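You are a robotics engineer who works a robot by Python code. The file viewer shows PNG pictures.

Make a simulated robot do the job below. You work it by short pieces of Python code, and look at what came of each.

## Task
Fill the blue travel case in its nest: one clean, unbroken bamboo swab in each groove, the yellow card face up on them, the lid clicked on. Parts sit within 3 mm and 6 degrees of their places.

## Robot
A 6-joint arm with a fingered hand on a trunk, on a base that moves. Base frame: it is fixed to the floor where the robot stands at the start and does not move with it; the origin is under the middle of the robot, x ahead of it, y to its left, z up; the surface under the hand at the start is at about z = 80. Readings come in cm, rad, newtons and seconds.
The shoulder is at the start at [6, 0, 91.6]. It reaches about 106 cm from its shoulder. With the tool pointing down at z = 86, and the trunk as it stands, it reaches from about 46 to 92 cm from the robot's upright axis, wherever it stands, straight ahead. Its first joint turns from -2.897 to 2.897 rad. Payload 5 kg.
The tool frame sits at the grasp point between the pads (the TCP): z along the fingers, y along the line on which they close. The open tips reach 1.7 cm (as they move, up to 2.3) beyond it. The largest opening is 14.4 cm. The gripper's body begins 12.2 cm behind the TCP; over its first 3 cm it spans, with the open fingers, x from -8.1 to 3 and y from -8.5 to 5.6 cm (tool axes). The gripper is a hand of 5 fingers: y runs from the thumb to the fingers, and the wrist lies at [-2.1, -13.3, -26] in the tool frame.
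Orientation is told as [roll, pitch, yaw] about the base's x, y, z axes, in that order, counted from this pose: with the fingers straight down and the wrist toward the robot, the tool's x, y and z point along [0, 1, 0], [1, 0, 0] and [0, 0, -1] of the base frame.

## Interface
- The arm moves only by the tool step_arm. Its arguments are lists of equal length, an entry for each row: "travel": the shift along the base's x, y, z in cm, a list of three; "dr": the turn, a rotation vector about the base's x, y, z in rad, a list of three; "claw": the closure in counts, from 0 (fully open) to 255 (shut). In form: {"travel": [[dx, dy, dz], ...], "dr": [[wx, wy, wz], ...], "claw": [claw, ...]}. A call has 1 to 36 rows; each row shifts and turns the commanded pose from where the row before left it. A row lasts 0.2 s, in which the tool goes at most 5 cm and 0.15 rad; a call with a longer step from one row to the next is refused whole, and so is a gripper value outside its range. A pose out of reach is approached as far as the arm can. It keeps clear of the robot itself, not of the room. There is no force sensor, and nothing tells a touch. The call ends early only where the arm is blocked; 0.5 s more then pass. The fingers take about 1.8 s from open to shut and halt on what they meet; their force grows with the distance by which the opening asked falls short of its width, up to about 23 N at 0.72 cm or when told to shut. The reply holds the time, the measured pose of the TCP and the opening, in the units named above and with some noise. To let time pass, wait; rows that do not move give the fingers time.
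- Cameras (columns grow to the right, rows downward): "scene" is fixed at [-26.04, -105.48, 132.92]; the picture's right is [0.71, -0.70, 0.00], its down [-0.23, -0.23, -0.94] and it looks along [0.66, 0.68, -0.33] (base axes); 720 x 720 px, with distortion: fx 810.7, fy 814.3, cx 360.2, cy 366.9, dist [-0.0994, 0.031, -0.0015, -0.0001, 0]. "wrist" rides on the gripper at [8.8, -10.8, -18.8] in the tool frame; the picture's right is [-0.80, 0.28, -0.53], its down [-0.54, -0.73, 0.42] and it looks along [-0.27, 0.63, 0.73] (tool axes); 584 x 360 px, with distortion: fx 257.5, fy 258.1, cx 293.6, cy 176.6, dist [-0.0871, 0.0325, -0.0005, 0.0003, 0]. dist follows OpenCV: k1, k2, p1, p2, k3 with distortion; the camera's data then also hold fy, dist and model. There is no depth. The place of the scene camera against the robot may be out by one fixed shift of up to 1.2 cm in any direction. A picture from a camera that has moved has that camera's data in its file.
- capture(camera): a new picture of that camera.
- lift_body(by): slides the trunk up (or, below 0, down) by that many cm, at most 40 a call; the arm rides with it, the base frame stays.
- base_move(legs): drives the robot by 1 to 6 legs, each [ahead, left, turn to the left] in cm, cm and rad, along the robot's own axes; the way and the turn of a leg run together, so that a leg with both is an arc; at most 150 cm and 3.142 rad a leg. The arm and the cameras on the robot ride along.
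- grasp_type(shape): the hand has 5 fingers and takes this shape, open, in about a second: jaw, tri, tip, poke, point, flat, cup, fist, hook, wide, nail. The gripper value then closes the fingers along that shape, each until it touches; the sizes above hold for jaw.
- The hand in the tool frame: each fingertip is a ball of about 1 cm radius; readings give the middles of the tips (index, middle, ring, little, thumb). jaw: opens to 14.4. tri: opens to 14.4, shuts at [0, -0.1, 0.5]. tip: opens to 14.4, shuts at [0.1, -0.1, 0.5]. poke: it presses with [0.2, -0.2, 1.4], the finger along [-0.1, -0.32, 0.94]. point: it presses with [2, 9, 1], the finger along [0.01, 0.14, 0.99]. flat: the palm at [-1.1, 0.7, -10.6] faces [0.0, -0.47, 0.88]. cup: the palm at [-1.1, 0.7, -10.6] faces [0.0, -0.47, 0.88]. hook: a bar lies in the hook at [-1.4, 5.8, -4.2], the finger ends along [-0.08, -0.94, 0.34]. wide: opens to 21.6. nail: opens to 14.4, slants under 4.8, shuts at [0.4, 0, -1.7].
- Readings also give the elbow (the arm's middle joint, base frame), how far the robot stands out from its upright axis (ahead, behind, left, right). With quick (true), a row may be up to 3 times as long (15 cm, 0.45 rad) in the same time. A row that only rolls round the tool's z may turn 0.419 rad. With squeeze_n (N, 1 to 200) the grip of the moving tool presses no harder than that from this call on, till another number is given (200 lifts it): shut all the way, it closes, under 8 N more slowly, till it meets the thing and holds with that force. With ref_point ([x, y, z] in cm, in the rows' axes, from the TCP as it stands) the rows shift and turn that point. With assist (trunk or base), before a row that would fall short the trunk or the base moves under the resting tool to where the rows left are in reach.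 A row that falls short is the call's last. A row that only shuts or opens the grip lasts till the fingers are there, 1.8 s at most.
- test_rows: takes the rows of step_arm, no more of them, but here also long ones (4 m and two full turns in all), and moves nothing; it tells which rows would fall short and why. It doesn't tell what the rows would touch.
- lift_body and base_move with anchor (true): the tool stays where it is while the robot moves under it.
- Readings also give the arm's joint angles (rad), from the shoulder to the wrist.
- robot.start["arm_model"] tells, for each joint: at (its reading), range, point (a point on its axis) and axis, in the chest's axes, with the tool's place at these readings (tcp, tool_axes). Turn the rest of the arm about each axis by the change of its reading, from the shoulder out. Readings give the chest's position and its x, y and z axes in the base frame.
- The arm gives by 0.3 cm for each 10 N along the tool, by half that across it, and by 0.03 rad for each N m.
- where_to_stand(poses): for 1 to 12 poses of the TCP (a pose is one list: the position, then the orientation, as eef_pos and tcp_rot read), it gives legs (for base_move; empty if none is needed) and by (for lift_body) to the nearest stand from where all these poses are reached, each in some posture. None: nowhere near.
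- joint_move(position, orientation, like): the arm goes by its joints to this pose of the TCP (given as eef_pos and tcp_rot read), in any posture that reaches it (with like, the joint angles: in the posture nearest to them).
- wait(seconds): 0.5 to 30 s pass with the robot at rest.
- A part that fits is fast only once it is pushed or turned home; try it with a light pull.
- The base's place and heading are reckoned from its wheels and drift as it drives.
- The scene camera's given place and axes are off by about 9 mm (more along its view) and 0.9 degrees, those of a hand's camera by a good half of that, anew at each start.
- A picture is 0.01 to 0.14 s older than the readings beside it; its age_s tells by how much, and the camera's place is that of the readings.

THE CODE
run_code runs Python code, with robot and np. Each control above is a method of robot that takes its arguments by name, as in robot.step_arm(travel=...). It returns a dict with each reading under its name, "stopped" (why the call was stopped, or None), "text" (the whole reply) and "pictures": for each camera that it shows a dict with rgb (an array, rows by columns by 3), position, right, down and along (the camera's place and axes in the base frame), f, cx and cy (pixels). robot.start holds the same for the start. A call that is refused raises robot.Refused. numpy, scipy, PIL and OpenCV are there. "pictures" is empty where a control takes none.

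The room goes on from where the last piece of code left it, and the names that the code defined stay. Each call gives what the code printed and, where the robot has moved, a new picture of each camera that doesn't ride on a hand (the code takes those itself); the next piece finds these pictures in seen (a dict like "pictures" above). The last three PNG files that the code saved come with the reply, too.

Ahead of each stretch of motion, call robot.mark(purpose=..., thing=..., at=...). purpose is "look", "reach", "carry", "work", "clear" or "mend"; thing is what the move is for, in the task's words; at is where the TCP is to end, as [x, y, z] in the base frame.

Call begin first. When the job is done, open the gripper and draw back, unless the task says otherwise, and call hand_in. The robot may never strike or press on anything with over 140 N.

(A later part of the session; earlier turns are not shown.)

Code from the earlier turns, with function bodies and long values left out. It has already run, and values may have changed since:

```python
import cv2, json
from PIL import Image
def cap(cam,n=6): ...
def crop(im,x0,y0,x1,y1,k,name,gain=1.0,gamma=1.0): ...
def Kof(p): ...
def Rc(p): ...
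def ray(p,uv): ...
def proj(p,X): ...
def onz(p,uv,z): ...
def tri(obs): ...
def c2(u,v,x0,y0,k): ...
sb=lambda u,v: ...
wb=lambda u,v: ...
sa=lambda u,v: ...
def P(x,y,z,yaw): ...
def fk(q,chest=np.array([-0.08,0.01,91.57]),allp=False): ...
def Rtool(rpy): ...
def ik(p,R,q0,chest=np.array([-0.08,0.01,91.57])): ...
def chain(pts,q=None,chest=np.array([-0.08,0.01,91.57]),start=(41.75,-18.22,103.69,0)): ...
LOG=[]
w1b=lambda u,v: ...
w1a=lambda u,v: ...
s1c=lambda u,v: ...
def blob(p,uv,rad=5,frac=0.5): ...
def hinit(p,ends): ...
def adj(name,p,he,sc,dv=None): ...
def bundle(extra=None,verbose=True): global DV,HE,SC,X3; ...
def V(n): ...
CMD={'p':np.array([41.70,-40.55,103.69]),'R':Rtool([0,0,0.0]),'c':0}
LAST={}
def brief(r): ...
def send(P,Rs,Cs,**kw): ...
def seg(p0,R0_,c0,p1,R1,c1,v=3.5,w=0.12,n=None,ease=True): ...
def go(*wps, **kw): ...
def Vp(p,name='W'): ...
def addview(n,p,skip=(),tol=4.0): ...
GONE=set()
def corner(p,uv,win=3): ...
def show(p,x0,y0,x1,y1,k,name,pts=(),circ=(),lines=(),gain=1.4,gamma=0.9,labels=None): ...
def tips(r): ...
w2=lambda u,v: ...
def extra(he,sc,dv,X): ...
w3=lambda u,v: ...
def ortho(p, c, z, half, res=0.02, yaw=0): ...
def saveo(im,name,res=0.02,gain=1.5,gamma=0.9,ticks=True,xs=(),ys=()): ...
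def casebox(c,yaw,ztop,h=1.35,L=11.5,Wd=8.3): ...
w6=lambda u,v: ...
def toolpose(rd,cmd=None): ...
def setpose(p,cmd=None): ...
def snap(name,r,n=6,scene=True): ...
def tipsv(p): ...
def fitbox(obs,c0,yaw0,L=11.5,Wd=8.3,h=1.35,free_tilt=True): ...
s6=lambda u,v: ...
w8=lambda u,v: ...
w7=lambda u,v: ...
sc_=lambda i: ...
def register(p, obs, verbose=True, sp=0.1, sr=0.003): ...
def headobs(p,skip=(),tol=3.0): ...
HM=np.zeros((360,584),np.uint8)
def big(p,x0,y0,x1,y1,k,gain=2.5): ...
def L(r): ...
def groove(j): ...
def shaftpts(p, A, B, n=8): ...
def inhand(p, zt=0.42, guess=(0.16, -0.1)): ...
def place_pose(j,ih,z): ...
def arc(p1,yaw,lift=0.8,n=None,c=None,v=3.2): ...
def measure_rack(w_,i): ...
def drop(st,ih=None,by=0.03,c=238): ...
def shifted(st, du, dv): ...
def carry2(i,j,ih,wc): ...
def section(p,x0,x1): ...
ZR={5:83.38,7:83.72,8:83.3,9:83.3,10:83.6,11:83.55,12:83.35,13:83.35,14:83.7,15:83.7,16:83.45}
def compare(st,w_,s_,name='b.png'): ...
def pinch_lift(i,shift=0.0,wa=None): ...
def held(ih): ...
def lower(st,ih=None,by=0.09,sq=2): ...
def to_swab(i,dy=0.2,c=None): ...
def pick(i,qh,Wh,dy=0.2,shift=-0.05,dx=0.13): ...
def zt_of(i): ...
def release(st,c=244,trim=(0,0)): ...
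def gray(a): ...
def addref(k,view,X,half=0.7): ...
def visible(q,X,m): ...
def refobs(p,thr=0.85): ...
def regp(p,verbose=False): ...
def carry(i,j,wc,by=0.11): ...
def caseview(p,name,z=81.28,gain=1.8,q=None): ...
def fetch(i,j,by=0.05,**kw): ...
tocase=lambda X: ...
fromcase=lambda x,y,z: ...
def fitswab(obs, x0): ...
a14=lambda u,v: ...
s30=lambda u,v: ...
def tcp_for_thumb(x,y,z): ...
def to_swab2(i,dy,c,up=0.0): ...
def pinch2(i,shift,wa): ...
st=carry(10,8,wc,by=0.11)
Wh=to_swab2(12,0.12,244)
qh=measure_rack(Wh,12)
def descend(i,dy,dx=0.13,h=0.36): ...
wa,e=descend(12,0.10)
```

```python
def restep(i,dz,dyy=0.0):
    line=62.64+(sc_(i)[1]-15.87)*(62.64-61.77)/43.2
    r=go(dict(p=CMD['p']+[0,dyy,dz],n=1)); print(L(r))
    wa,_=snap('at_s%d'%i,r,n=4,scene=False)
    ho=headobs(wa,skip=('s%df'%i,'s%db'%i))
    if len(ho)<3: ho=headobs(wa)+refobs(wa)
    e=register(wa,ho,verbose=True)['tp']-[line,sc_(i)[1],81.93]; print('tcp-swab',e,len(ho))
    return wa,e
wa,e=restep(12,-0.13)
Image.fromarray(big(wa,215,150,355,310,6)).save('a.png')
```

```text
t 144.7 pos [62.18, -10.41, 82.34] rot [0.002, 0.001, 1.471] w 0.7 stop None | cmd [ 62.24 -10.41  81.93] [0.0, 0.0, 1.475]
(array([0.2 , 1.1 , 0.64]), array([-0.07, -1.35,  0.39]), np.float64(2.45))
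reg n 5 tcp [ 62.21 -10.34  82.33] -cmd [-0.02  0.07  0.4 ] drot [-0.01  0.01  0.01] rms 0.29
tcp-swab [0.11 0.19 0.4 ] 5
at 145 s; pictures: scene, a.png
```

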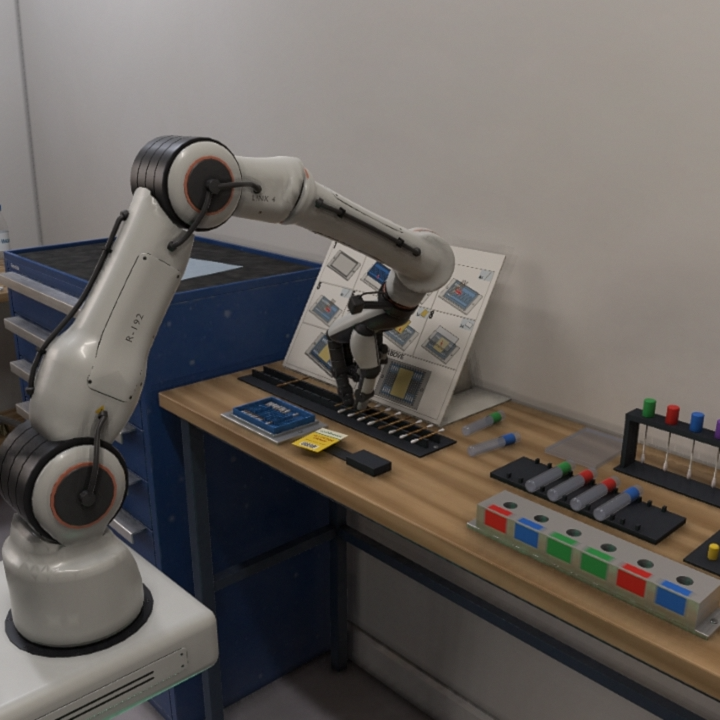

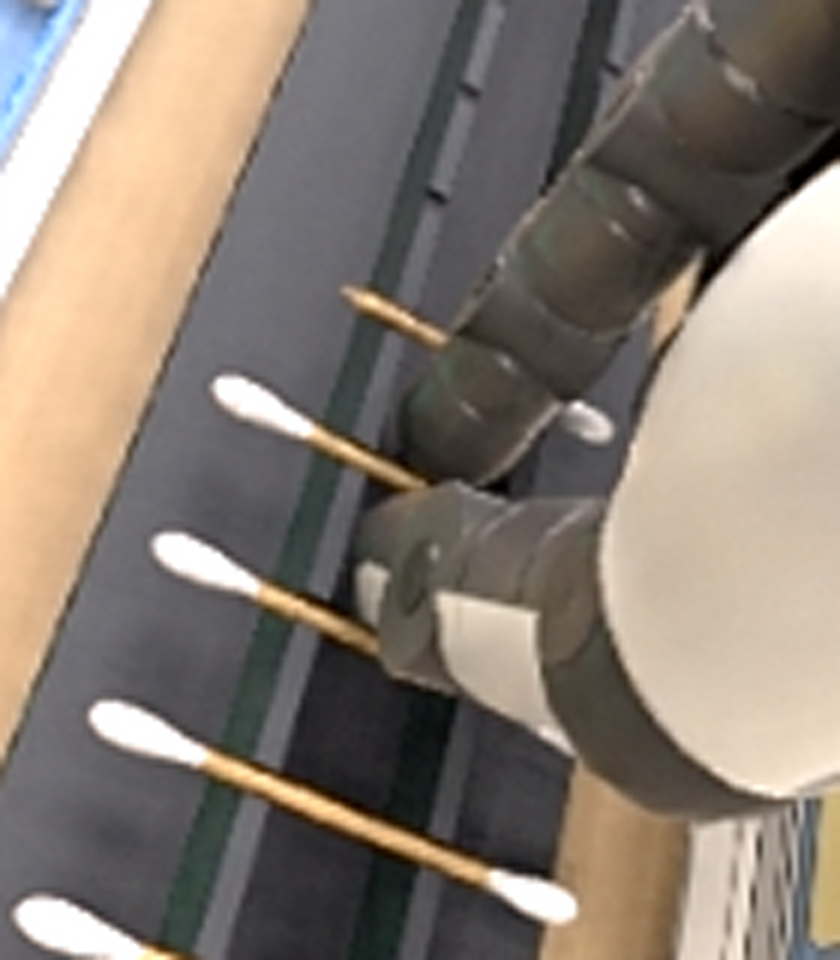

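```python
ih,wc,sc2=pinch2(12,-0.04,wa)
print(held(ih), zt_of(12))
```

```text
t 146.2 pos [62.2, -10.45, 82.24] rot [0.004, 0.001, 1.471] w 0.0 stop None | cmd [ 62.24 -10.45  81.93] [0.0, 0.0, 1.475]
(array([0.18, 0.75, 0.58]), array([ 0.03, -1.05,  0.46]), np.float64(1.8))
t 147.3 pos [62.18, -10.4, 84.28] rot [0.002, 0.001, 1.471] w 0.0 stop None | cmd [ 62.24 -10.45  84.03] [0.0, 0.0, 1.475]
(array([0.15, 0.57, 0.47]), array([ 0.  , -1.4 ,  0.55]), np.float64(1.97))
{'c': array([ 0.2 , -0.44,  0.42]), 'ax': array([ 0.99, -0.12,  0.  ]), 'head': array([ 3.23, -0.81,  0.42]), 'uv': array([255.04, 220.26]), 'ang': np.float64(-6.905445360163367), 'n': 8}
False 0.34952381719787695
at 147 s; pictures: scene, a.png
```

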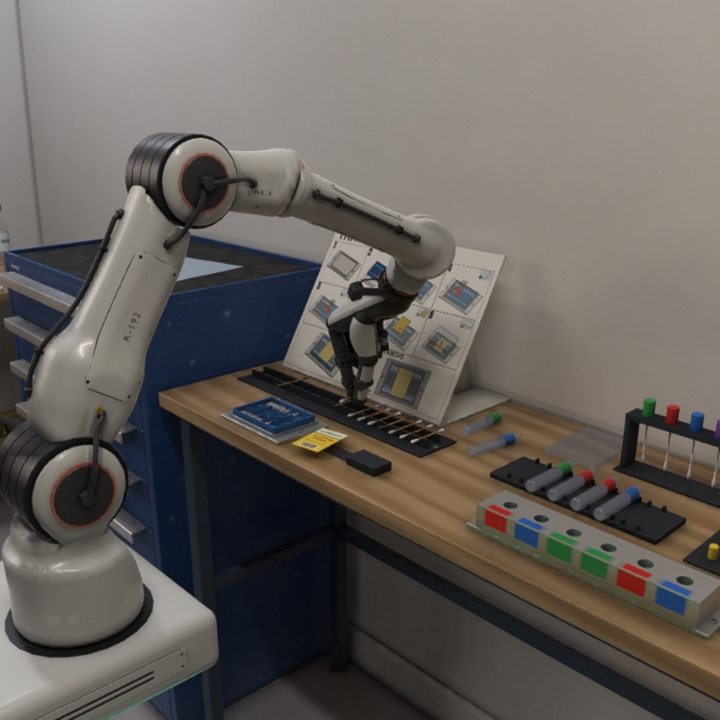

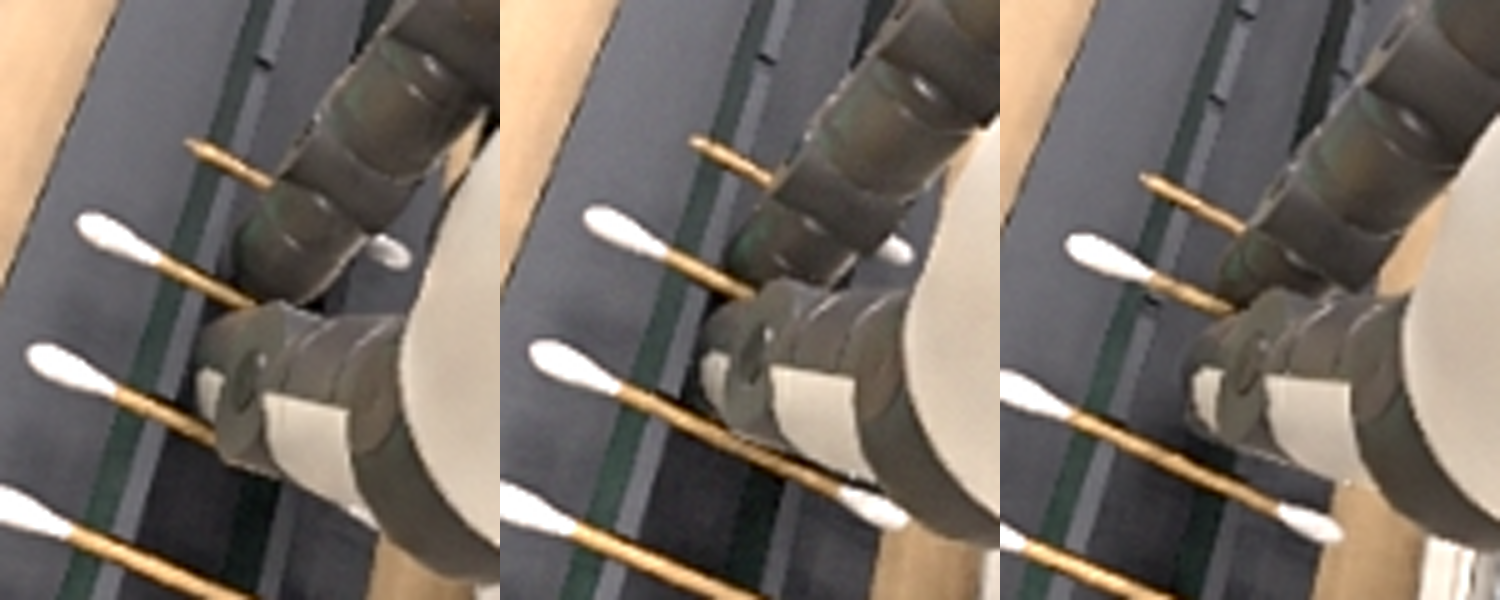

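```python
wc2,_=snap('lift_s12b',LAST['r'],n=4,scene=False)
print(inhand(wc,0.35,guess=(0.2,-0.44))); print(inhand(wc2,0.35,guess=(0.2,-0.44)))
def carry2(i,j,wc,by=0.11,guess=(0.16,-0.1)):
    GONE.add(i); zt=zt_of(i); ih=inhand(wc,zt,guess=guess); print('zt',round(zt,2),'c',ih['c'],'ang',round(ih['ang'],1))
    zr=ZR[j]
    pp,yy=place_pose(j,ih,84.3)
    robot.mark(purpose='carry',thing='bamboo swab',at=[round(pp[0],2),round(pp[1],2),zr])
    r=send(*arc(pp+[0.03,by,0],yy)); print(L(r))
    w_,s_=snap('hover_g%d'%j,r,n=6)
    q=regp(w_,True)
    sw=q['tp']+q['tR']@ih['c']; print('swab-groove',(sw-groove(j))[:2])
    st=dict(i=i,j=j,ih=ih,q=q,w=w_,s=s_,zr=zr,zt=zt,wc=wc); compare(st,w_,s_); return st
```

```text
{'c': array([ 0.22, -0.48,  0.35]), 'ax': array([ 0.99, -0.12,  0.  ]), 'head': array([ 3.25, -0.84,  0.35]), 'uv': array([255.04, 220.26]), 'ang': np.float64(-6.893181435094151), 'n': 8}
{'c': array([ 0.22, -0.48,  0.35]), 'ax': array([ 0.99, -0.12,  0.  ]), 'head': array([ 3.25, -0.84,  0.35]), 'uv': array([255.03, 220.26]), 'ang': np.float64(-6.8828501335365955), 'n': 8}
at 147 s; pictures: none, as the robot has not moved
```

```python
st=carry2(12,13,wc2,by=0.10,guess=(0.2,-0.44))
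print(inhand(st['w'],0.35,guess=(0.2,-0.44)))
Image.fromarray(big(st['w'],200,150,340,310,6,gain=1.8)).save('a.png')
```

```text
zt 0.35 c [ 0.22 -0.48  0.35] ang -6.9
t 149.2 pos [50.46, -6.08, 84.58] rot [0.002, -0.001, 1.427] w 0.0 stop None | cmd [50.47 -6.18 84.3 ] [0.0, 0.0, 1.428]
(array([0.33, 0.48, 0.6 ]), array([ 0.  , -1.4 ,  0.55]), np.float64(1.88))
reg n 7 tcp [50.41 -6.   84.56] -cmd [-0.06  0.18  0.26] drot [-0.01  0.02 -0.08] rms 0.71
swab-groove [-0.03  0.28]
{'c': array([ 0.43, -0.62,  0.35]), 'ax': array([ 1. , -0.1,  0. ]), 'head': array([ 3.46, -0.91,  0.35]), 'uv': array([252.65, 219.59]), 'ang': np.float64(-5.469762981958092), 'n': 8}
at 149 s; pictures: scene, b.png, a.png
```

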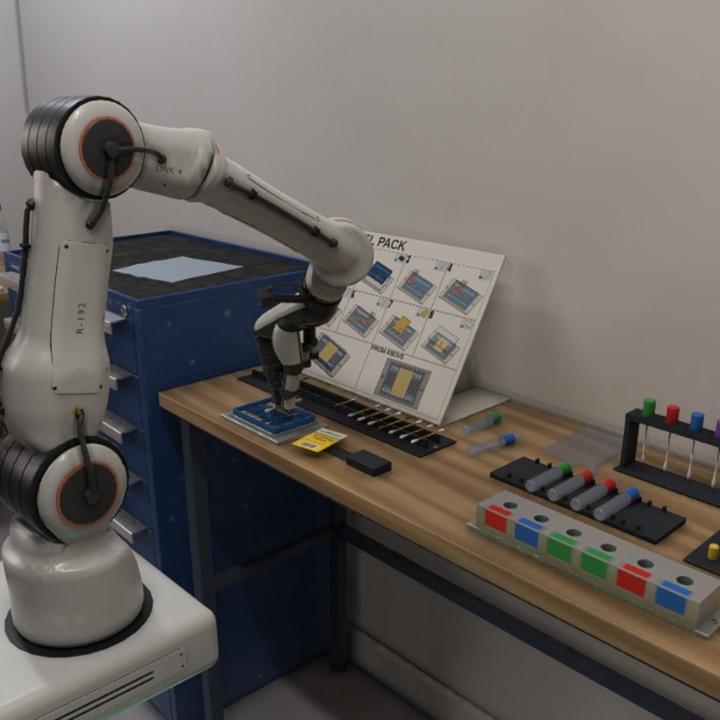

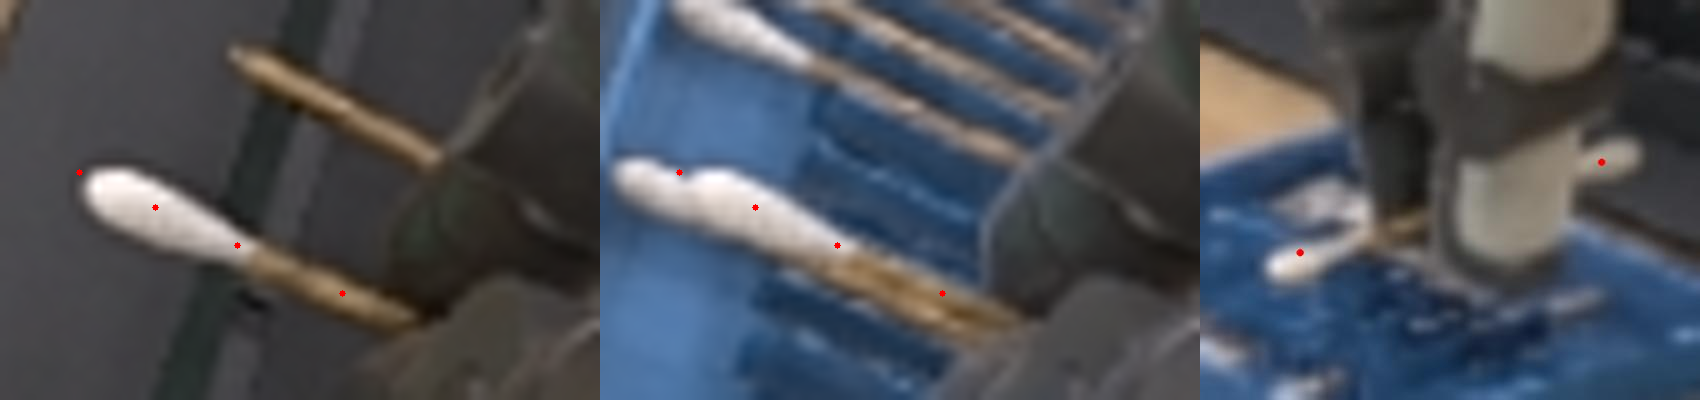

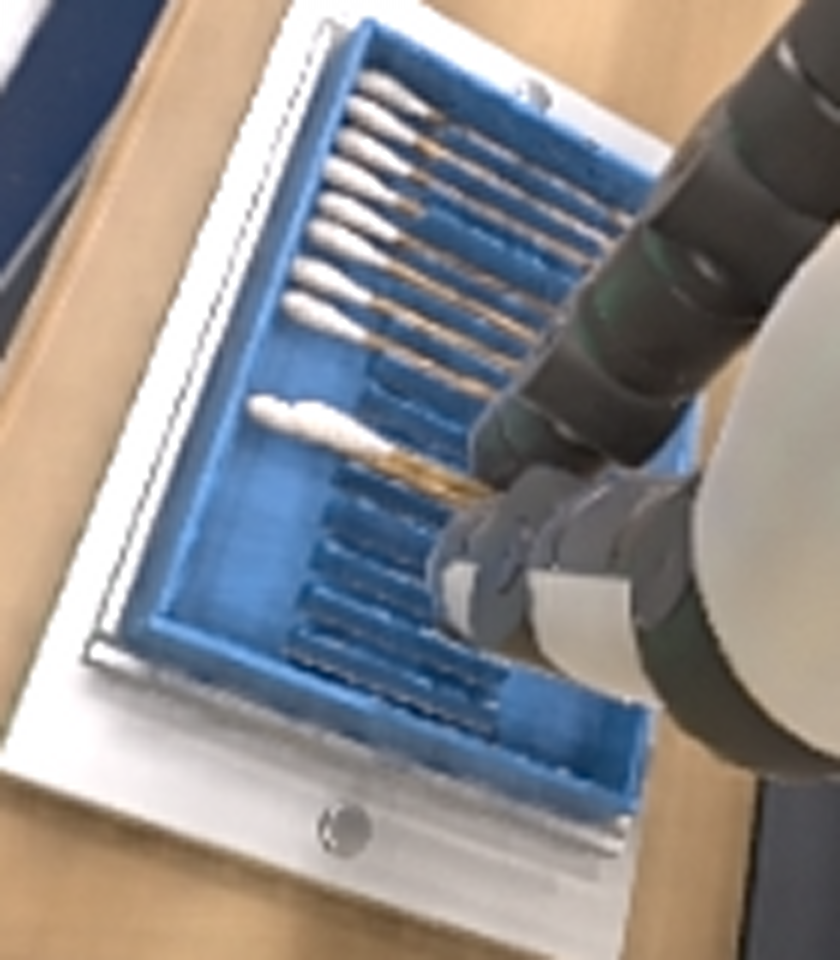

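```python
_=lower(st,by=0.0)
```

```text
corr [ 0.03 -0.28] 0.1
t 150.1 pos [50.44, -6.55, 83.49] rot [0.004, -0.001, 1.427] w 0.0 stop None | cmd [50.49 -6.44 83.27] [0.0, 0.0, 1.428]
(array([0.33, 0.48, 0.6 ]), array([ 0.  , -1.4 ,  0.55]), np.float64(1.88))
reg n 6 tcp [50.36 -6.37 83.42] -cmd [-0.13  0.06  0.15] drot [ 0.05 -0.04  0.1 ] rms 0.37
swab-groove [-0.07 -0.09  1.67]
at 150 s; pictures: scene, b.png
```

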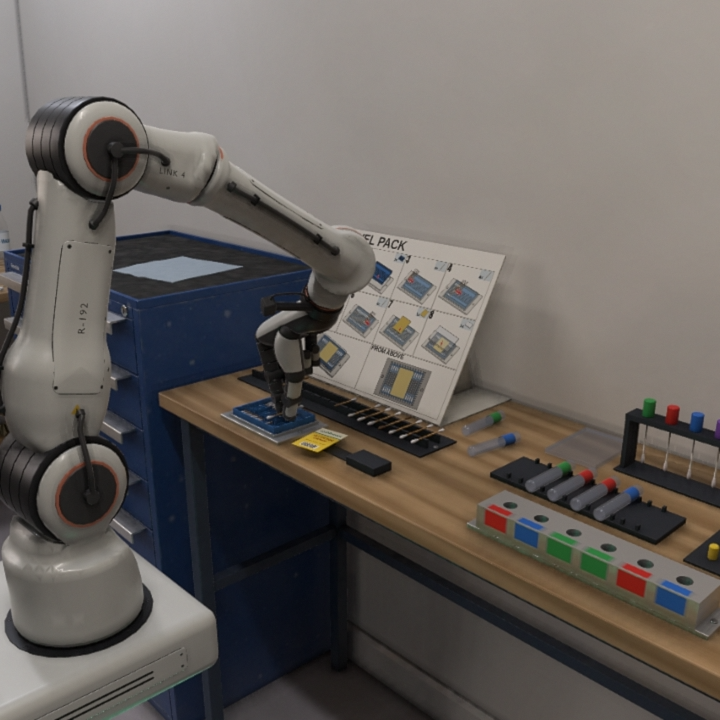

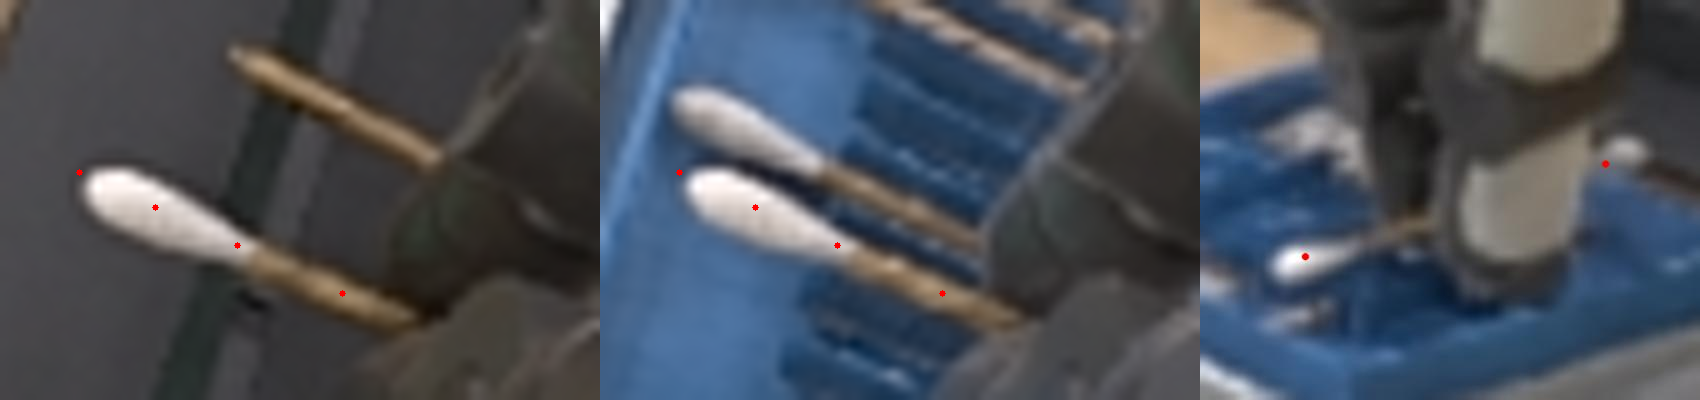

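```python
_=release(st,c=239)
```

```text
t 151.7 pos [50.46, -6.54, 83.52] rot [0.002, -0.001, 1.427] w 0.83 stop None | cmd [50.49 -6.44 83.27] [0.0, 0.0, 1.428]
(array([0.1 , 1.51, 0.6 ]), array([ 0.03, -1.57,  0.53]), np.float64(3.08))
at 152 s; pictures: scene, c.png
```

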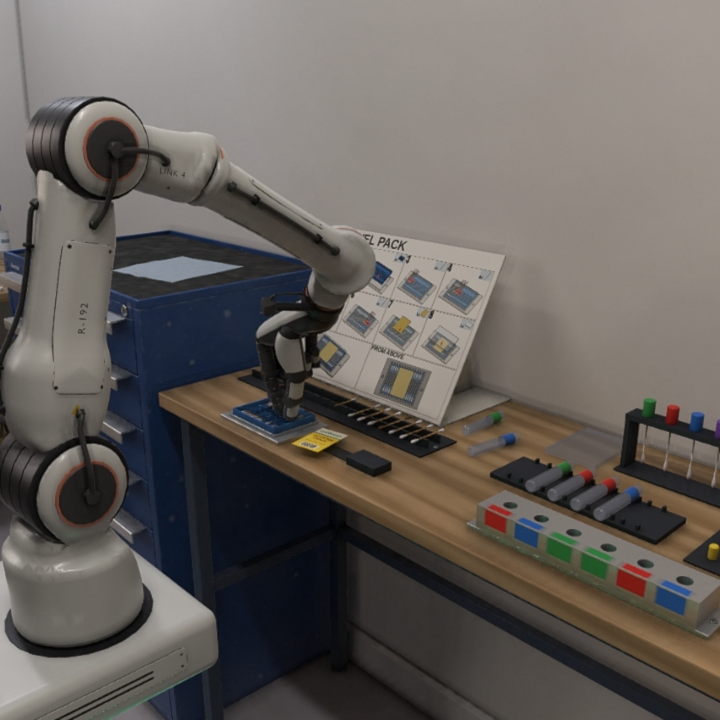

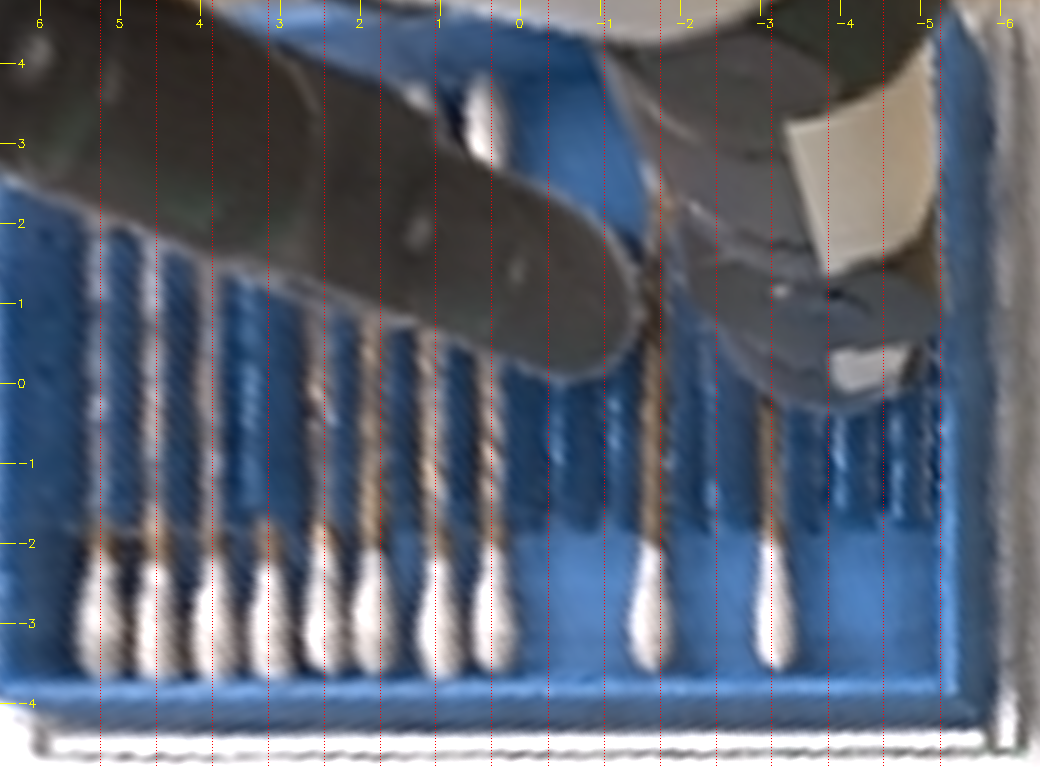

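```python
Wh=to_swab2(13,0.42,239)
qh=measure_rack(Wh,13)
wa,e=descend(13,0.42)
Image.fromarray(big(wa,215,150,355,310,6)).save('a.png')
```

```text
[[51.25, -6.83, 84.43], [54.95, -8.74, 84.83], [57.74, -10.18, 84.98], [60.3, -11.51, 84.56], [62.19, -12.48, 83.9]] [np.float64(239.0), np.float64(239.0), np.float64(239.0), np.float64(239.0), np.float64(239.0)]
t 153.2 pos [62.12, -12.52, 84.09] rot [0.005, 0.001, 1.471] w 0.81 stop None | cmd [ 62.19 -12.48  83.9 ] [0.0, 0.0, 1.475]
(array([0.1 , 1.51, 0.6 ]), array([ 0.03, -1.57,  0.53]), np.float64(3.08))
reg n 4 tcp [ 62.21 -12.51  84.07] -cmd [ 0.02 -0.02  0.17] drot [-0.01 -0.01 -0.04] rms 0.16
  s13f [ 0.01 -0.07]
  s14b [-0.01  0.02]
  s14f [-0.01 -0.  ]
t 154.3 pos [62.25, -12.51, 82.26] rot [0.002, -0.001, 1.468] w 0.81 stop None | cmd [ 62.19 -12.45  82.09] [0.0, 0.0, 1.475]
(array([0.1 , 1.51, 0.6 ]), array([ 0.03, -1.57,  0.53]), np.float64(3.08))
reg n 3 tcp [ 62.3  -12.43  82.41] -cmd [0.11 0.02 0.33] drot [-0.02 -0.03  0.02] rms 0.19
tcp-swab [0.24 0.48 0.48] 3
at 154 s; pictures: scene, a.png
```

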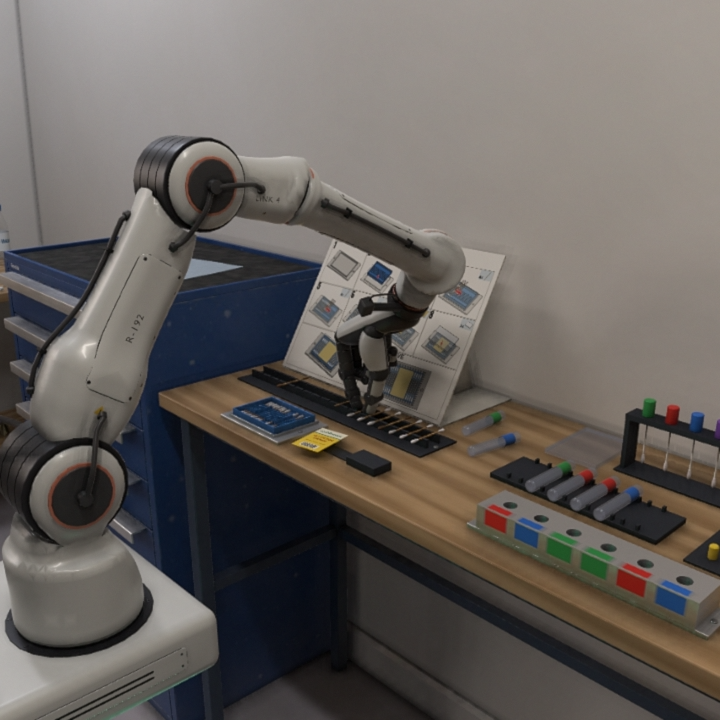

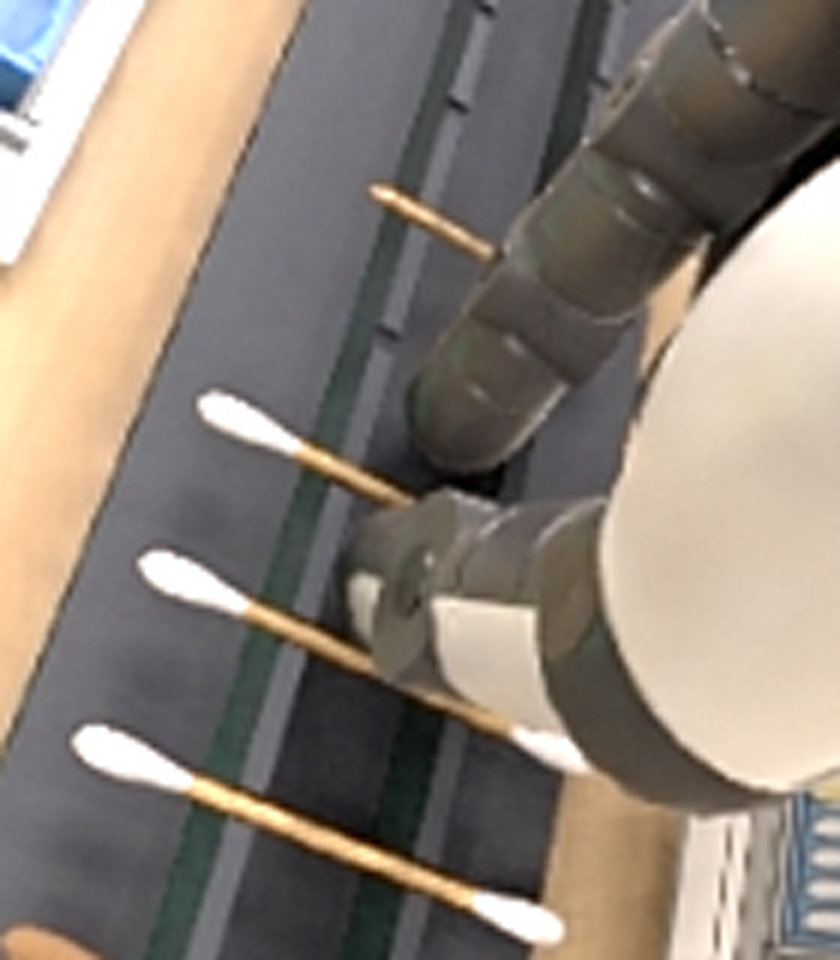

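```python
ho=headobs(wa); print([(o[2]) for o in ho]); ro=refobs(wa); print([o[2] for o in ro])
q=register(wa,ho+ro,verbose=True)
Image.fromarray(big(wa,0,0,584,360,2)).save('a.png')
print([k for k in X3])
```

```text
['s13f', 's14f', 's15b', 's15f']
['nestFR', 'cardFL', 'cardBL']
reg n 7 tcp [ 62.24 -12.46  82.52] -cmd [ 0.05 -0.02  0.43] drot [-0.02  0.02 -0.01] rms 0.44
['boardL', 'boardR', 'cardBL', 'cardBR', 'cardFL', 'cardFR', 'caseA', 'caseAb', 'caseB', 'caseC', 'caseD', 'caseDb', 'kBL', 'kFL', 'kFR', 'nestBL', 'nestBR', 'nestFL', 'nestFR', 'rackBR', 'rackFL', 'rackFR', 'rscrR', 's10b', 's10f', 's12b', 's12f', 's13b', 's13f', 's14b', 's14f', 's15b', 's15f', 's17b', 's17f', 's18b', 's18f', 's19b', 's19f', 's1b', 's1f', 's2b', 's2f', 's3b', 's3f', 's4b', 's4f', 's6b', 's6f', 's7b', 's7f', 's8b', 's8f', 's9b', 's9f', 'scrL', 'scrR', 'trBL', 'trFL']
at 154 s; pictures: a.png
```

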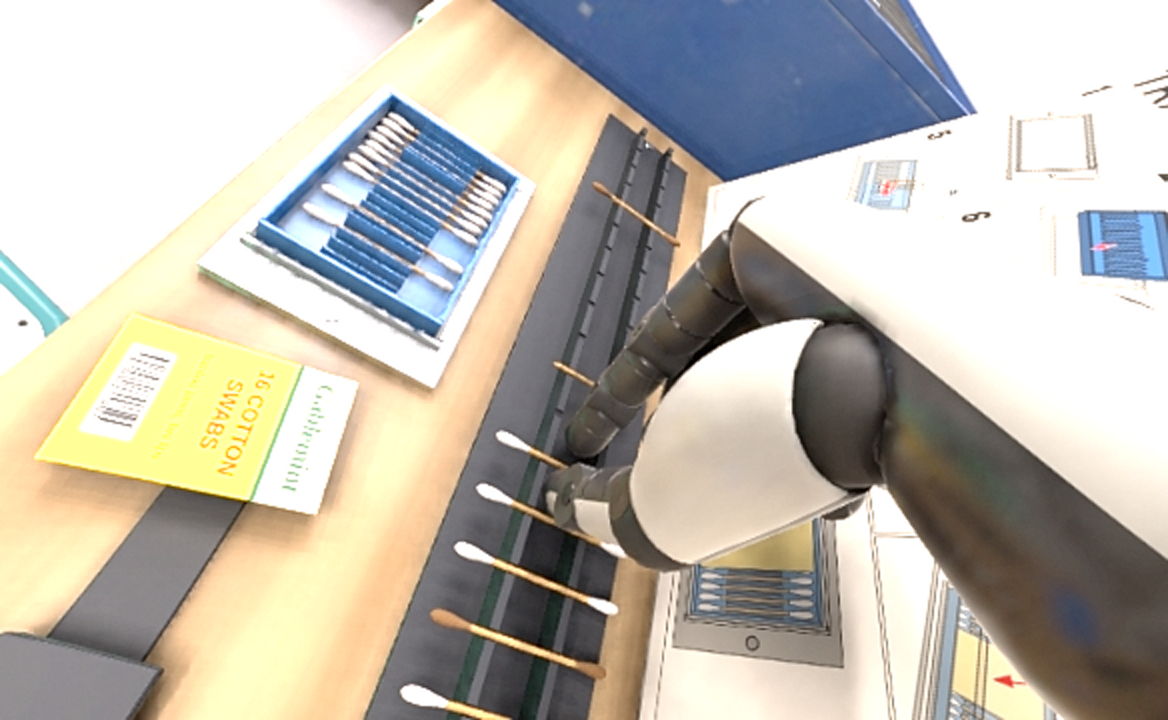

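```python
getw=lambda n:[w_ for k,w_,s_ in LOG if k==n][-1]
def railpt(i,dx,z,dy=0.0):
    y=15.87-2.4*(i-1)*np.cos(np.arctan((62.64-61.77)/43.2))
    return np.array([62.64+(y-15.87)*(62.64-61.77)/43.2+dx,y+dy,z])
print([np.round(sc_(i)[1]-railpt(i,0,0)[1],2) for i in (1,2,3,4,6,7,8,9,10,12,13,14,15,17,18,19)])
p=getw('at_s10');q=register(p,headobs(p))
for uv in [(215+497/6,150+5/6),(215+467/6,150+97/6),(215+433/6,150+205/6),(215+397/6,150+327/6)]:
    print(onz(q,np.array(uv)-0.5,81.9))
show(q,200,40,380,360,4,'a.png',pts=[railpt(i,-1.25,81.9) for i in range(1,16)],gain=2.5)
```

```text
[np.float64(0.0), np.float64(0.01), np.float64(0.02), np.float64(0.01), np.float64(0.01), np.float64(0.0), np.float64(0.01), np.float64(-0.0), np.float64(-0.0), np.float64(-0.01), np.float64(0.02), np.float64(0.01), np.float64(0.01), np.float64(-0.0), np.float64(-0.0), np.float64(-0.01)]
reg n 2 tcp [62.26 -5.27 82.33] -cmd [-0.07 -0.05  0.25] drot [-0.03 -0.04  0.  ] rms 0.25
[[61.    4.07 81.9 ]]
[[60.92  1.74 81.9 ]]
[[60.85 -0.69 81.9 ]]
[[60.83 -3.11 81.9 ]]
at 154 s; pictures: a.png
```

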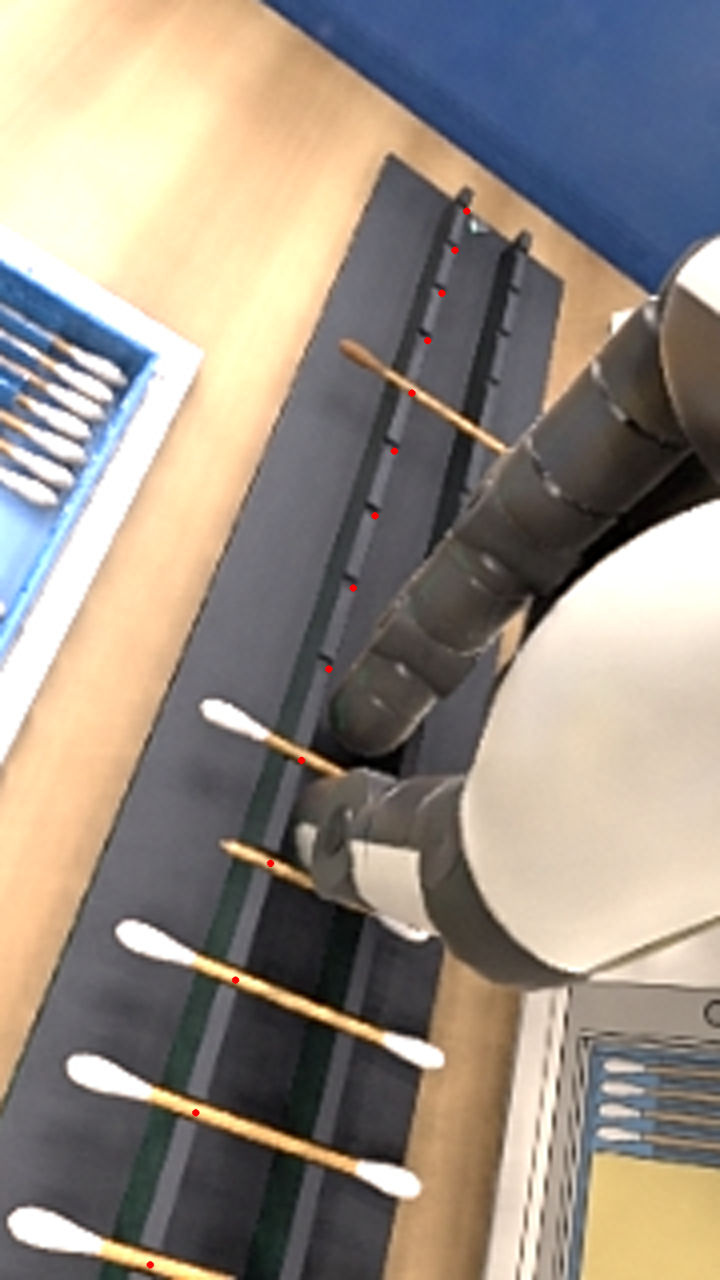

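```python
def hobs(p,gone,skip=(),tol=3.0):
    global GONE
    g=GONE; GONE=set(gone)
    try: return headobs(p,skip=skip,tol=tol)
    finally: GONE=g
G10={1,2,3,4,6,7,8,9}
p10=getw('at_s10'); ho10=hobs(p10,G10); print([o[2] for o in ho10]); q10=register(p10,ho10)
def notch(p,q,k):
    uv=proj(q,railpt(k,-1.40,81.9,0.2))[0]
    if not(6<uv[0]<578 and 6<uv[1]<354) or HM[int(uv[1]),int(uv[0])]: return None
    g=p['f32'].mean(2)
    x0,y0=int(round(uv[0]))-5,int(round(uv[1]))-5
    # darkness along the rail top, in an ortho patch
    X=railpt(k,-1.40,81.9,0.2)
    I=gray(ortho(q,X,81.9,(0.5,0.8),0.02)).astype(float)
    return I
Is=[notch(p10,q10,k) for k in (9,8,7,6,4,3,2)]
qa=register(wa,headobs(wa))
Js=[notch(wa,qa,k) for k in (12,10,9,8,7,6,4)]
im=np.vstack([np.hstack([I for I in Is if I is not None]),np.hstack([I for I in Js if I is not None])])
Image.fromarray(np.clip(cv2.resize(im,None,fx=2.5,fy=2.5)*4,0,255).astype(np.uint8)).save('a.png'); print(im.shape,im.max())
```

```text
['s10f', 's12b', 's12f', 's13b', 's13f']
reg n 5 tcp [62.32 -5.27 82.24] -cmd [-0.01 -0.05  0.16] drot [-0.05 -0.09  0.04] rms 0.39
reg n 4 tcp [ 62.31 -12.41  82.34] -cmd [0.12 0.03 0.25] drot [-0.05 -0.04  0.04] rms 0.31
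(100, 560) 50.95563507080078
at 154 s; pictures: a.png
```

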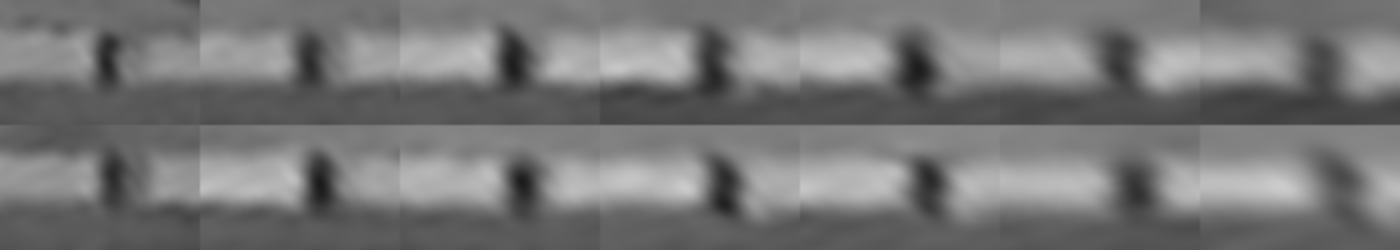

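```python
def notch_off(p,q,k):
    X=railpt(k,-1.40,81.9,0.1);uv=proj(q,X)[0]
    if not(8<uv[0]<576 and 8<uv[1]<352): return None
    if HM[int(uv[1])-3:int(uv[1])+4,int(uv[0])-3:int(uv[0])+4].any(): return None
    I=gray(ortho(q,X,81.9,(0.5,0.8),0.02)).astype(float)
    if I.max()>90: return None
    rows=np.c_[I[:,4:22],I[:,-22:-4]].mean(1); rows=cv2.GaussianBlur(rows[:,None],(0,0),1.0)[:,0]
    gr=np.gradient(rows); a=np.argmin(gr[22:46])+22; ww=np.clip(-gr[a-5:a+6],0,None)**2; ve=(ww*np.arange(a-5,a+6)).sum()/ww.sum()   # near edge of the rail's top
    v0=int(round(ve))-8
    col=I[v0-4:v0+5].mean(0); base=np.median(col); d=np.clip(base-col,0,None); u=np.argmax(cv2.GaussianBlur(d[None],(0,0),2)[0][15:-15])+15
    ww=np.clip(d[u-9:u+10]-0.3*d.max(),0,None); uc=(ww*np.arange(u-9,u+10)).sum()/ww.sum()
    return X,np.array([-(ve-(I.shape[0]-1)/2),-(uc-(I.shape[1]-1)/2),0])*0.02
q10=register(p10,hobs(p10,G10,skip=('s10f',)))
ms=[];os_=[]
for k in (9,8,7,6,4,3,2):
    X,o=notch_off(p10,q10,k); ms.append(10-k); os_.append(o); print(k,o)
NF=np.polyfit(ms,np.array(os_),1)
def notchobs(p,q,i,gone):
    out=[]
    for k in range(max(1,i-9),i):
        if k not in gone: continue
        t=notch_off(p,q,k)
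        if t is None: continue
        X,o=t; out.append((X+NF[0]*(i-k)+NF[1],proj(q,X+o)[0],'n%d'%k))
    return out
def rackerr(p,i,gone=None,verbose=True):
    gone=GONE if gone is None else gone
    line=62.64+(sc_(i)[1]-15.87)*(62.64-61.77)/43.2
    ho=hobs(p,gone,skip=('s%df'%i,'s%db'%i))
    if len(ho)<3: ho=hobs(p,gone)
    q=register(p,ho,verbose=False) if ho else Vp(p)
    no=notchobs(p,q,i,gone)
    q=register(p,ho+no,verbose=verbose,sp=0.2)
    return q['tp']-[line,sc_(i)[1],81.93]
print('s10',rackerr(p10,10,G10))
for n_,w_,s_ in LOG:
    if n_ in('at_s9','pinch_s9'): print(n_,rackerr(w_,9,G10-{9}))
    if n_ in('at_s8','pinch_s8'): print(n_,rackerr(w_,8,G10-{8,9}))
    if n_ in('at_s7','pinch_s7'): print(n_,rackerr(w_,7,G10-{7,8,9}))
    if n_ in('pinch_s10',): print(n_,rackerr(w_,10,G10))
    if n_ in('at_s12','pinch_s12'): print(n_,rackerr(w_,12,G10|{10}))
print('s13',rackerr(wa,13))
```

```text
reg n 4 tcp [62.3  -5.27 82.3 ] -cmd [-0.03 -0.05  0.22] drot [-0.02 -0.05  0.01] rms 0.29
9 [-0.13  0.08  0.  ]
8 [-0.13  0.05  0.  ]
7 [-0.14  0.04  0.  ]
6 [-0.15  0.06  0.  ]
4 [-0.14  0.05  0.  ]
3 [-0.16  0.05  0.  ]
2 [-0.15  0.03  0.  ]
reg n 12 tcp [62.3  -5.28 82.3 ] -cmd [-0.04 -0.05  0.23] drot [-0.02 -0.04  0.04] rms 0.21
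s10 [0.09 0.45 0.37]
reg n 10 tcp [62.51  1.91 82.41] -cmd [-0.06 -0.    0.21] drot [-0.04  0.01  0.06] rms 0.36
at_s7 [0.16 0.43 0.48]
reg n 10 tcp [62.59  1.6  82.42] -cmd [ 0.01 -0.09  0.19] drot [-0.06  0.01 -0.02] rms 0.22
pinch_s7 [0.24 0.12 0.49]
reg n 10 tcp [62.44  1.86 82.38] -cmd [-0.03 -0.04  0.23] drot [-0.16 -0.02 -0.04] rms 0.22
at_s7 [0.09 0.38 0.45]
reg n 10 tcp [62.43  1.75 82.43] -cmd [-0.04  0.06  0.25] drot [-0.13 -0.03 -0.07] rms 0.2
pinch_s7 [0.08 0.28 0.5 ]
reg n 10 tcp [62.5   1.92 82.47] -cmd [ 0.01 -0.    0.2 ] drot [-0.07  0.    0.  ] rms 0.31
at_s7 [0.15 0.44 0.54]
reg n 10 tcp [62.46  1.86 82.29] -cmd [ 0.02 -0.06  0.22] drot [-0.08  0.01  0.  ] rms 0.23
at_s7 [0.11 0.38 0.36]
reg n 10 tcp [62.45  1.59 82.22] -cmd [ 0.01 -0.16  0.15] drot [-0.05 -0.01 -0.03] rms 0.23
pinch_s7 [0.1  0.11 0.29]
reg n 10 tcp [62.41 -0.72 82.33] -cmd [-0.02  0.01  0.28] drot [-0.04  0.02 -0.01] rms 0.18
at_s8 [0.11 0.2  0.4 ]
reg n 10 tcp [62.38 -0.81 82.28] -cmd [-0.05 -0.03  0.23] drot [-0.    0.01  0.  ] rms 0.2
pinch_s8 [0.08 0.11 0.35]
reg n 11 tcp [62.36 -3.16 82.33] -cmd [-0.03 -0.03  0.25] drot [-0.09 -0.02 -0.08] rms 0.22
at_s9 [0.1  0.17 0.4 ]
reg n 11 tcp [62.37 -3.14 82.23] -cmd [-0.02 -0.01  0.29] drot [-0.09 -0.03 -0.11] rms 0.21
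at_s9 [0.11 0.19 0.3 ]
reg n 11 tcp [62.36 -3.27 82.24] -cmd [-0.02 -0.09  0.3 ] drot [-0.06 -0.03 -0.11] rms 0.22
pinch_s9 [0.11 0.06 0.31]
reg n 13 tcp [62.34 -5.57 82.3 ] -cmd [ 0.01 -0.12  0.23] drot [ 0.02 -0.03 -0.01] rms 0.17
pinch_s10 [0.14 0.16 0.37]
reg n 12 tcp [ 62.21 -10.39  82.42] -cmd [-0.03  0.01  0.36] drot [-0.   -0.   -0.04] rms 0.18
at_s12 [0.1  0.14 0.49]
reg n 12 tcp [ 62.21 -10.34  82.35] -cmd [-0.03  0.06  0.42] drot [ 0.01  0.01 -0.02] rms 0.19
at_s12 [0.1  0.19 0.42]
reg n 12 tcp [ 62.22 -10.37  82.25] -cmd [-0.02  0.08  0.32] drot [-0.01 -0.02  0.01] rms 0.18
pinch_s12 [0.11 0.16 0.32]
reg n 10 tcp [ 62.25 -12.45  82.51] -cmd [ 0.06 -0.    0.42] drot [-0.02 -0.02  0.07] rms 0.13
s13 [0.19 0.45 0.58]
at 154 s; pictures: none, as the robot has not moved
```

```python
wb,sb=snap('at_s13',LAST['r'],n=6)
print(rackerr(wb,13))
print(LAST['r']['text'])
Image.fromarray(big(sb,320,360,420,440,10,gain=1.8)).save('b.png')
```

```text
reg n 10 tcp [ 62.25 -12.45  82.52] -cmd [ 0.06 -0.01  0.43] drot [-0.02 -0.02  0.08] rms 0.13
[0.19 0.45 0.59]
clock: 154.3
eef_pos: [62.25, -12.51, 82.26]
tcp_rot: [0.002, -0.001, 1.468]
width: 0.81
shape: tip
fingertips: [[0.1, 1.51, 0.6], [-1.22, -0.55, -6.64], [-3.52, -1.02, -7.9], [-5.16, -1.17, -8.84], [0.03, -1.57, 0.53]]
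joint angles: [0.063, 0.428, 0.0, 1.58, 0.291, 1.429, -2.224]
elbow: [23.96, -23.57, 122.08]
joints allow a turn about the tool's z of: [1.047, -0.698]
trunk travel left (down, up): [-32.5, 26.5]
robot x, y, heading: [-0.05, -22.11, -0.001]
stands out: [71.4, 31.9, 31.9, 31.9]
chest position: [0.08, -22.3, 91.58]
chest axes: [[1.0, -0.0016, -0.0013], [0.0016, 1.0, -0.0004], [0.0013, 0.0004, 1.0]]
at 154 s; pictures: b.png
```

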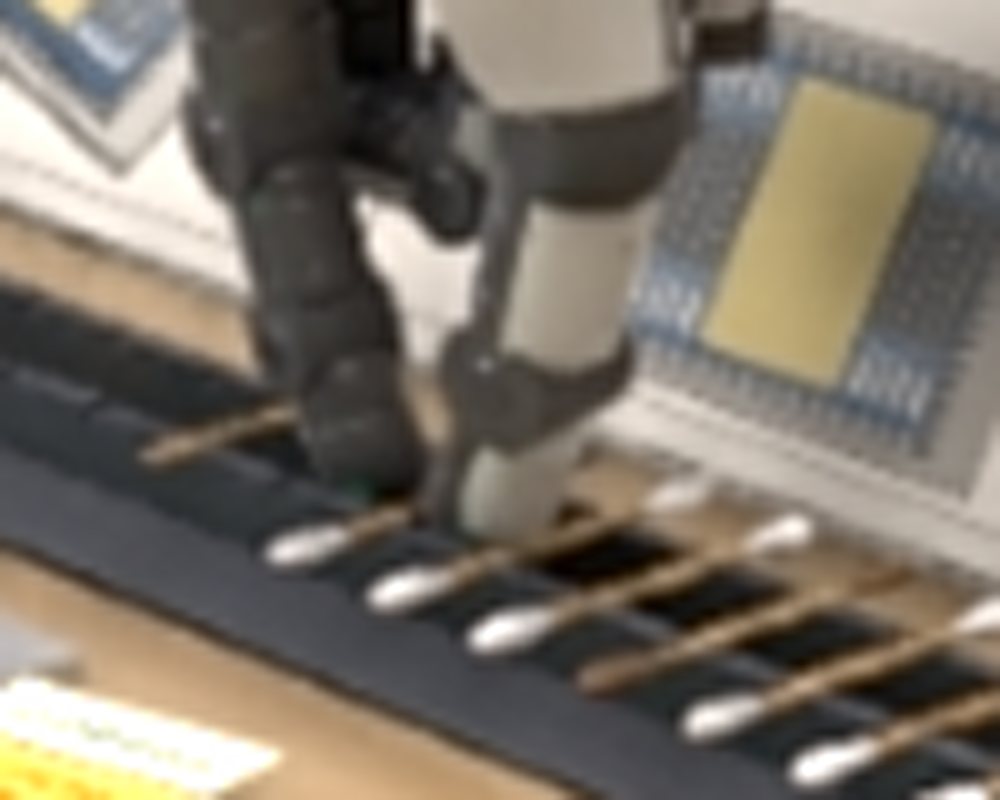

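```python
print(rackerr(getw('hover_s13'),13), getw('hover_s13')['read']['eef_pos'])
for k in ('s12f','s12b','s13f','s13b','s14f','s14b','s15f','s15b','s17f','s17b','s18f','s18b','s19f','s19b'): print(k,X3[k])
def restep(i,d):
    r=go(dict(p=CMD['p']+d,n=1)); print(L(r))
    wa,_=snap('at_s%d'%i,r,n=4,scene=False)
    e=rackerr(wa,i); print('tcp-swab',e)
    return wa,e
wa,e=restep(13,[-0.06,0,-0.16])
Image.fromarray(big(wa,215,150,355,310,6)).save('a.png')
```

```text
reg n 11 tcp [ 62.21 -12.52  84.11] -cmd [ 0.02 -0.03  0.21] drot [ 0.03 -0.   -0.08] rms 0.11
[0.15 0.39 2.18] [62.12, -12.52, 84.09]
s12f [ 59.06 -10.47  81.93]
s12b [ 65.13 -10.59  81.95]
s13f [ 58.97 -12.84  81.91]
s13b [ 65.09 -12.97  81.94]
s14f [ 58.96 -15.25  81.93]
s14b [ 65.06 -15.37  81.93]
s15f [ 58.91 -17.66  81.92]
s15b [ 65.01 -17.78  81.93]
s17f [ 58.82 -22.46  81.92]
s17b [ 64.89 -22.59  81.94]
s18f [ 58.77 -24.87  81.92]
s18b [ 64.85 -24.98  81.94]
s19f [ 58.71 -27.27  81.93]
s19b [ 64.82 -27.39  81.93]
t 154.8 pos [62.19, -12.41, 82.11] rot [0.002, -0.003, 1.468] w 0.81 stop None | cmd [ 62.13 -12.45  81.93] [0.0, 0.0, 1.475]
(array([0.1 , 1.51, 0.6 ]), array([ 0.03, -1.57,  0.53]), np.float64(3.08))
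reg n 10 tcp [ 62.16 -12.42  82.23] -cmd [0.03 0.03 0.3 ] drot [ 0.03  0.01 -0.  ] rms 0.15
tcp-swab [0.1  0.48 0.3 ]
at 155 s; pictures: scene, a.png
```

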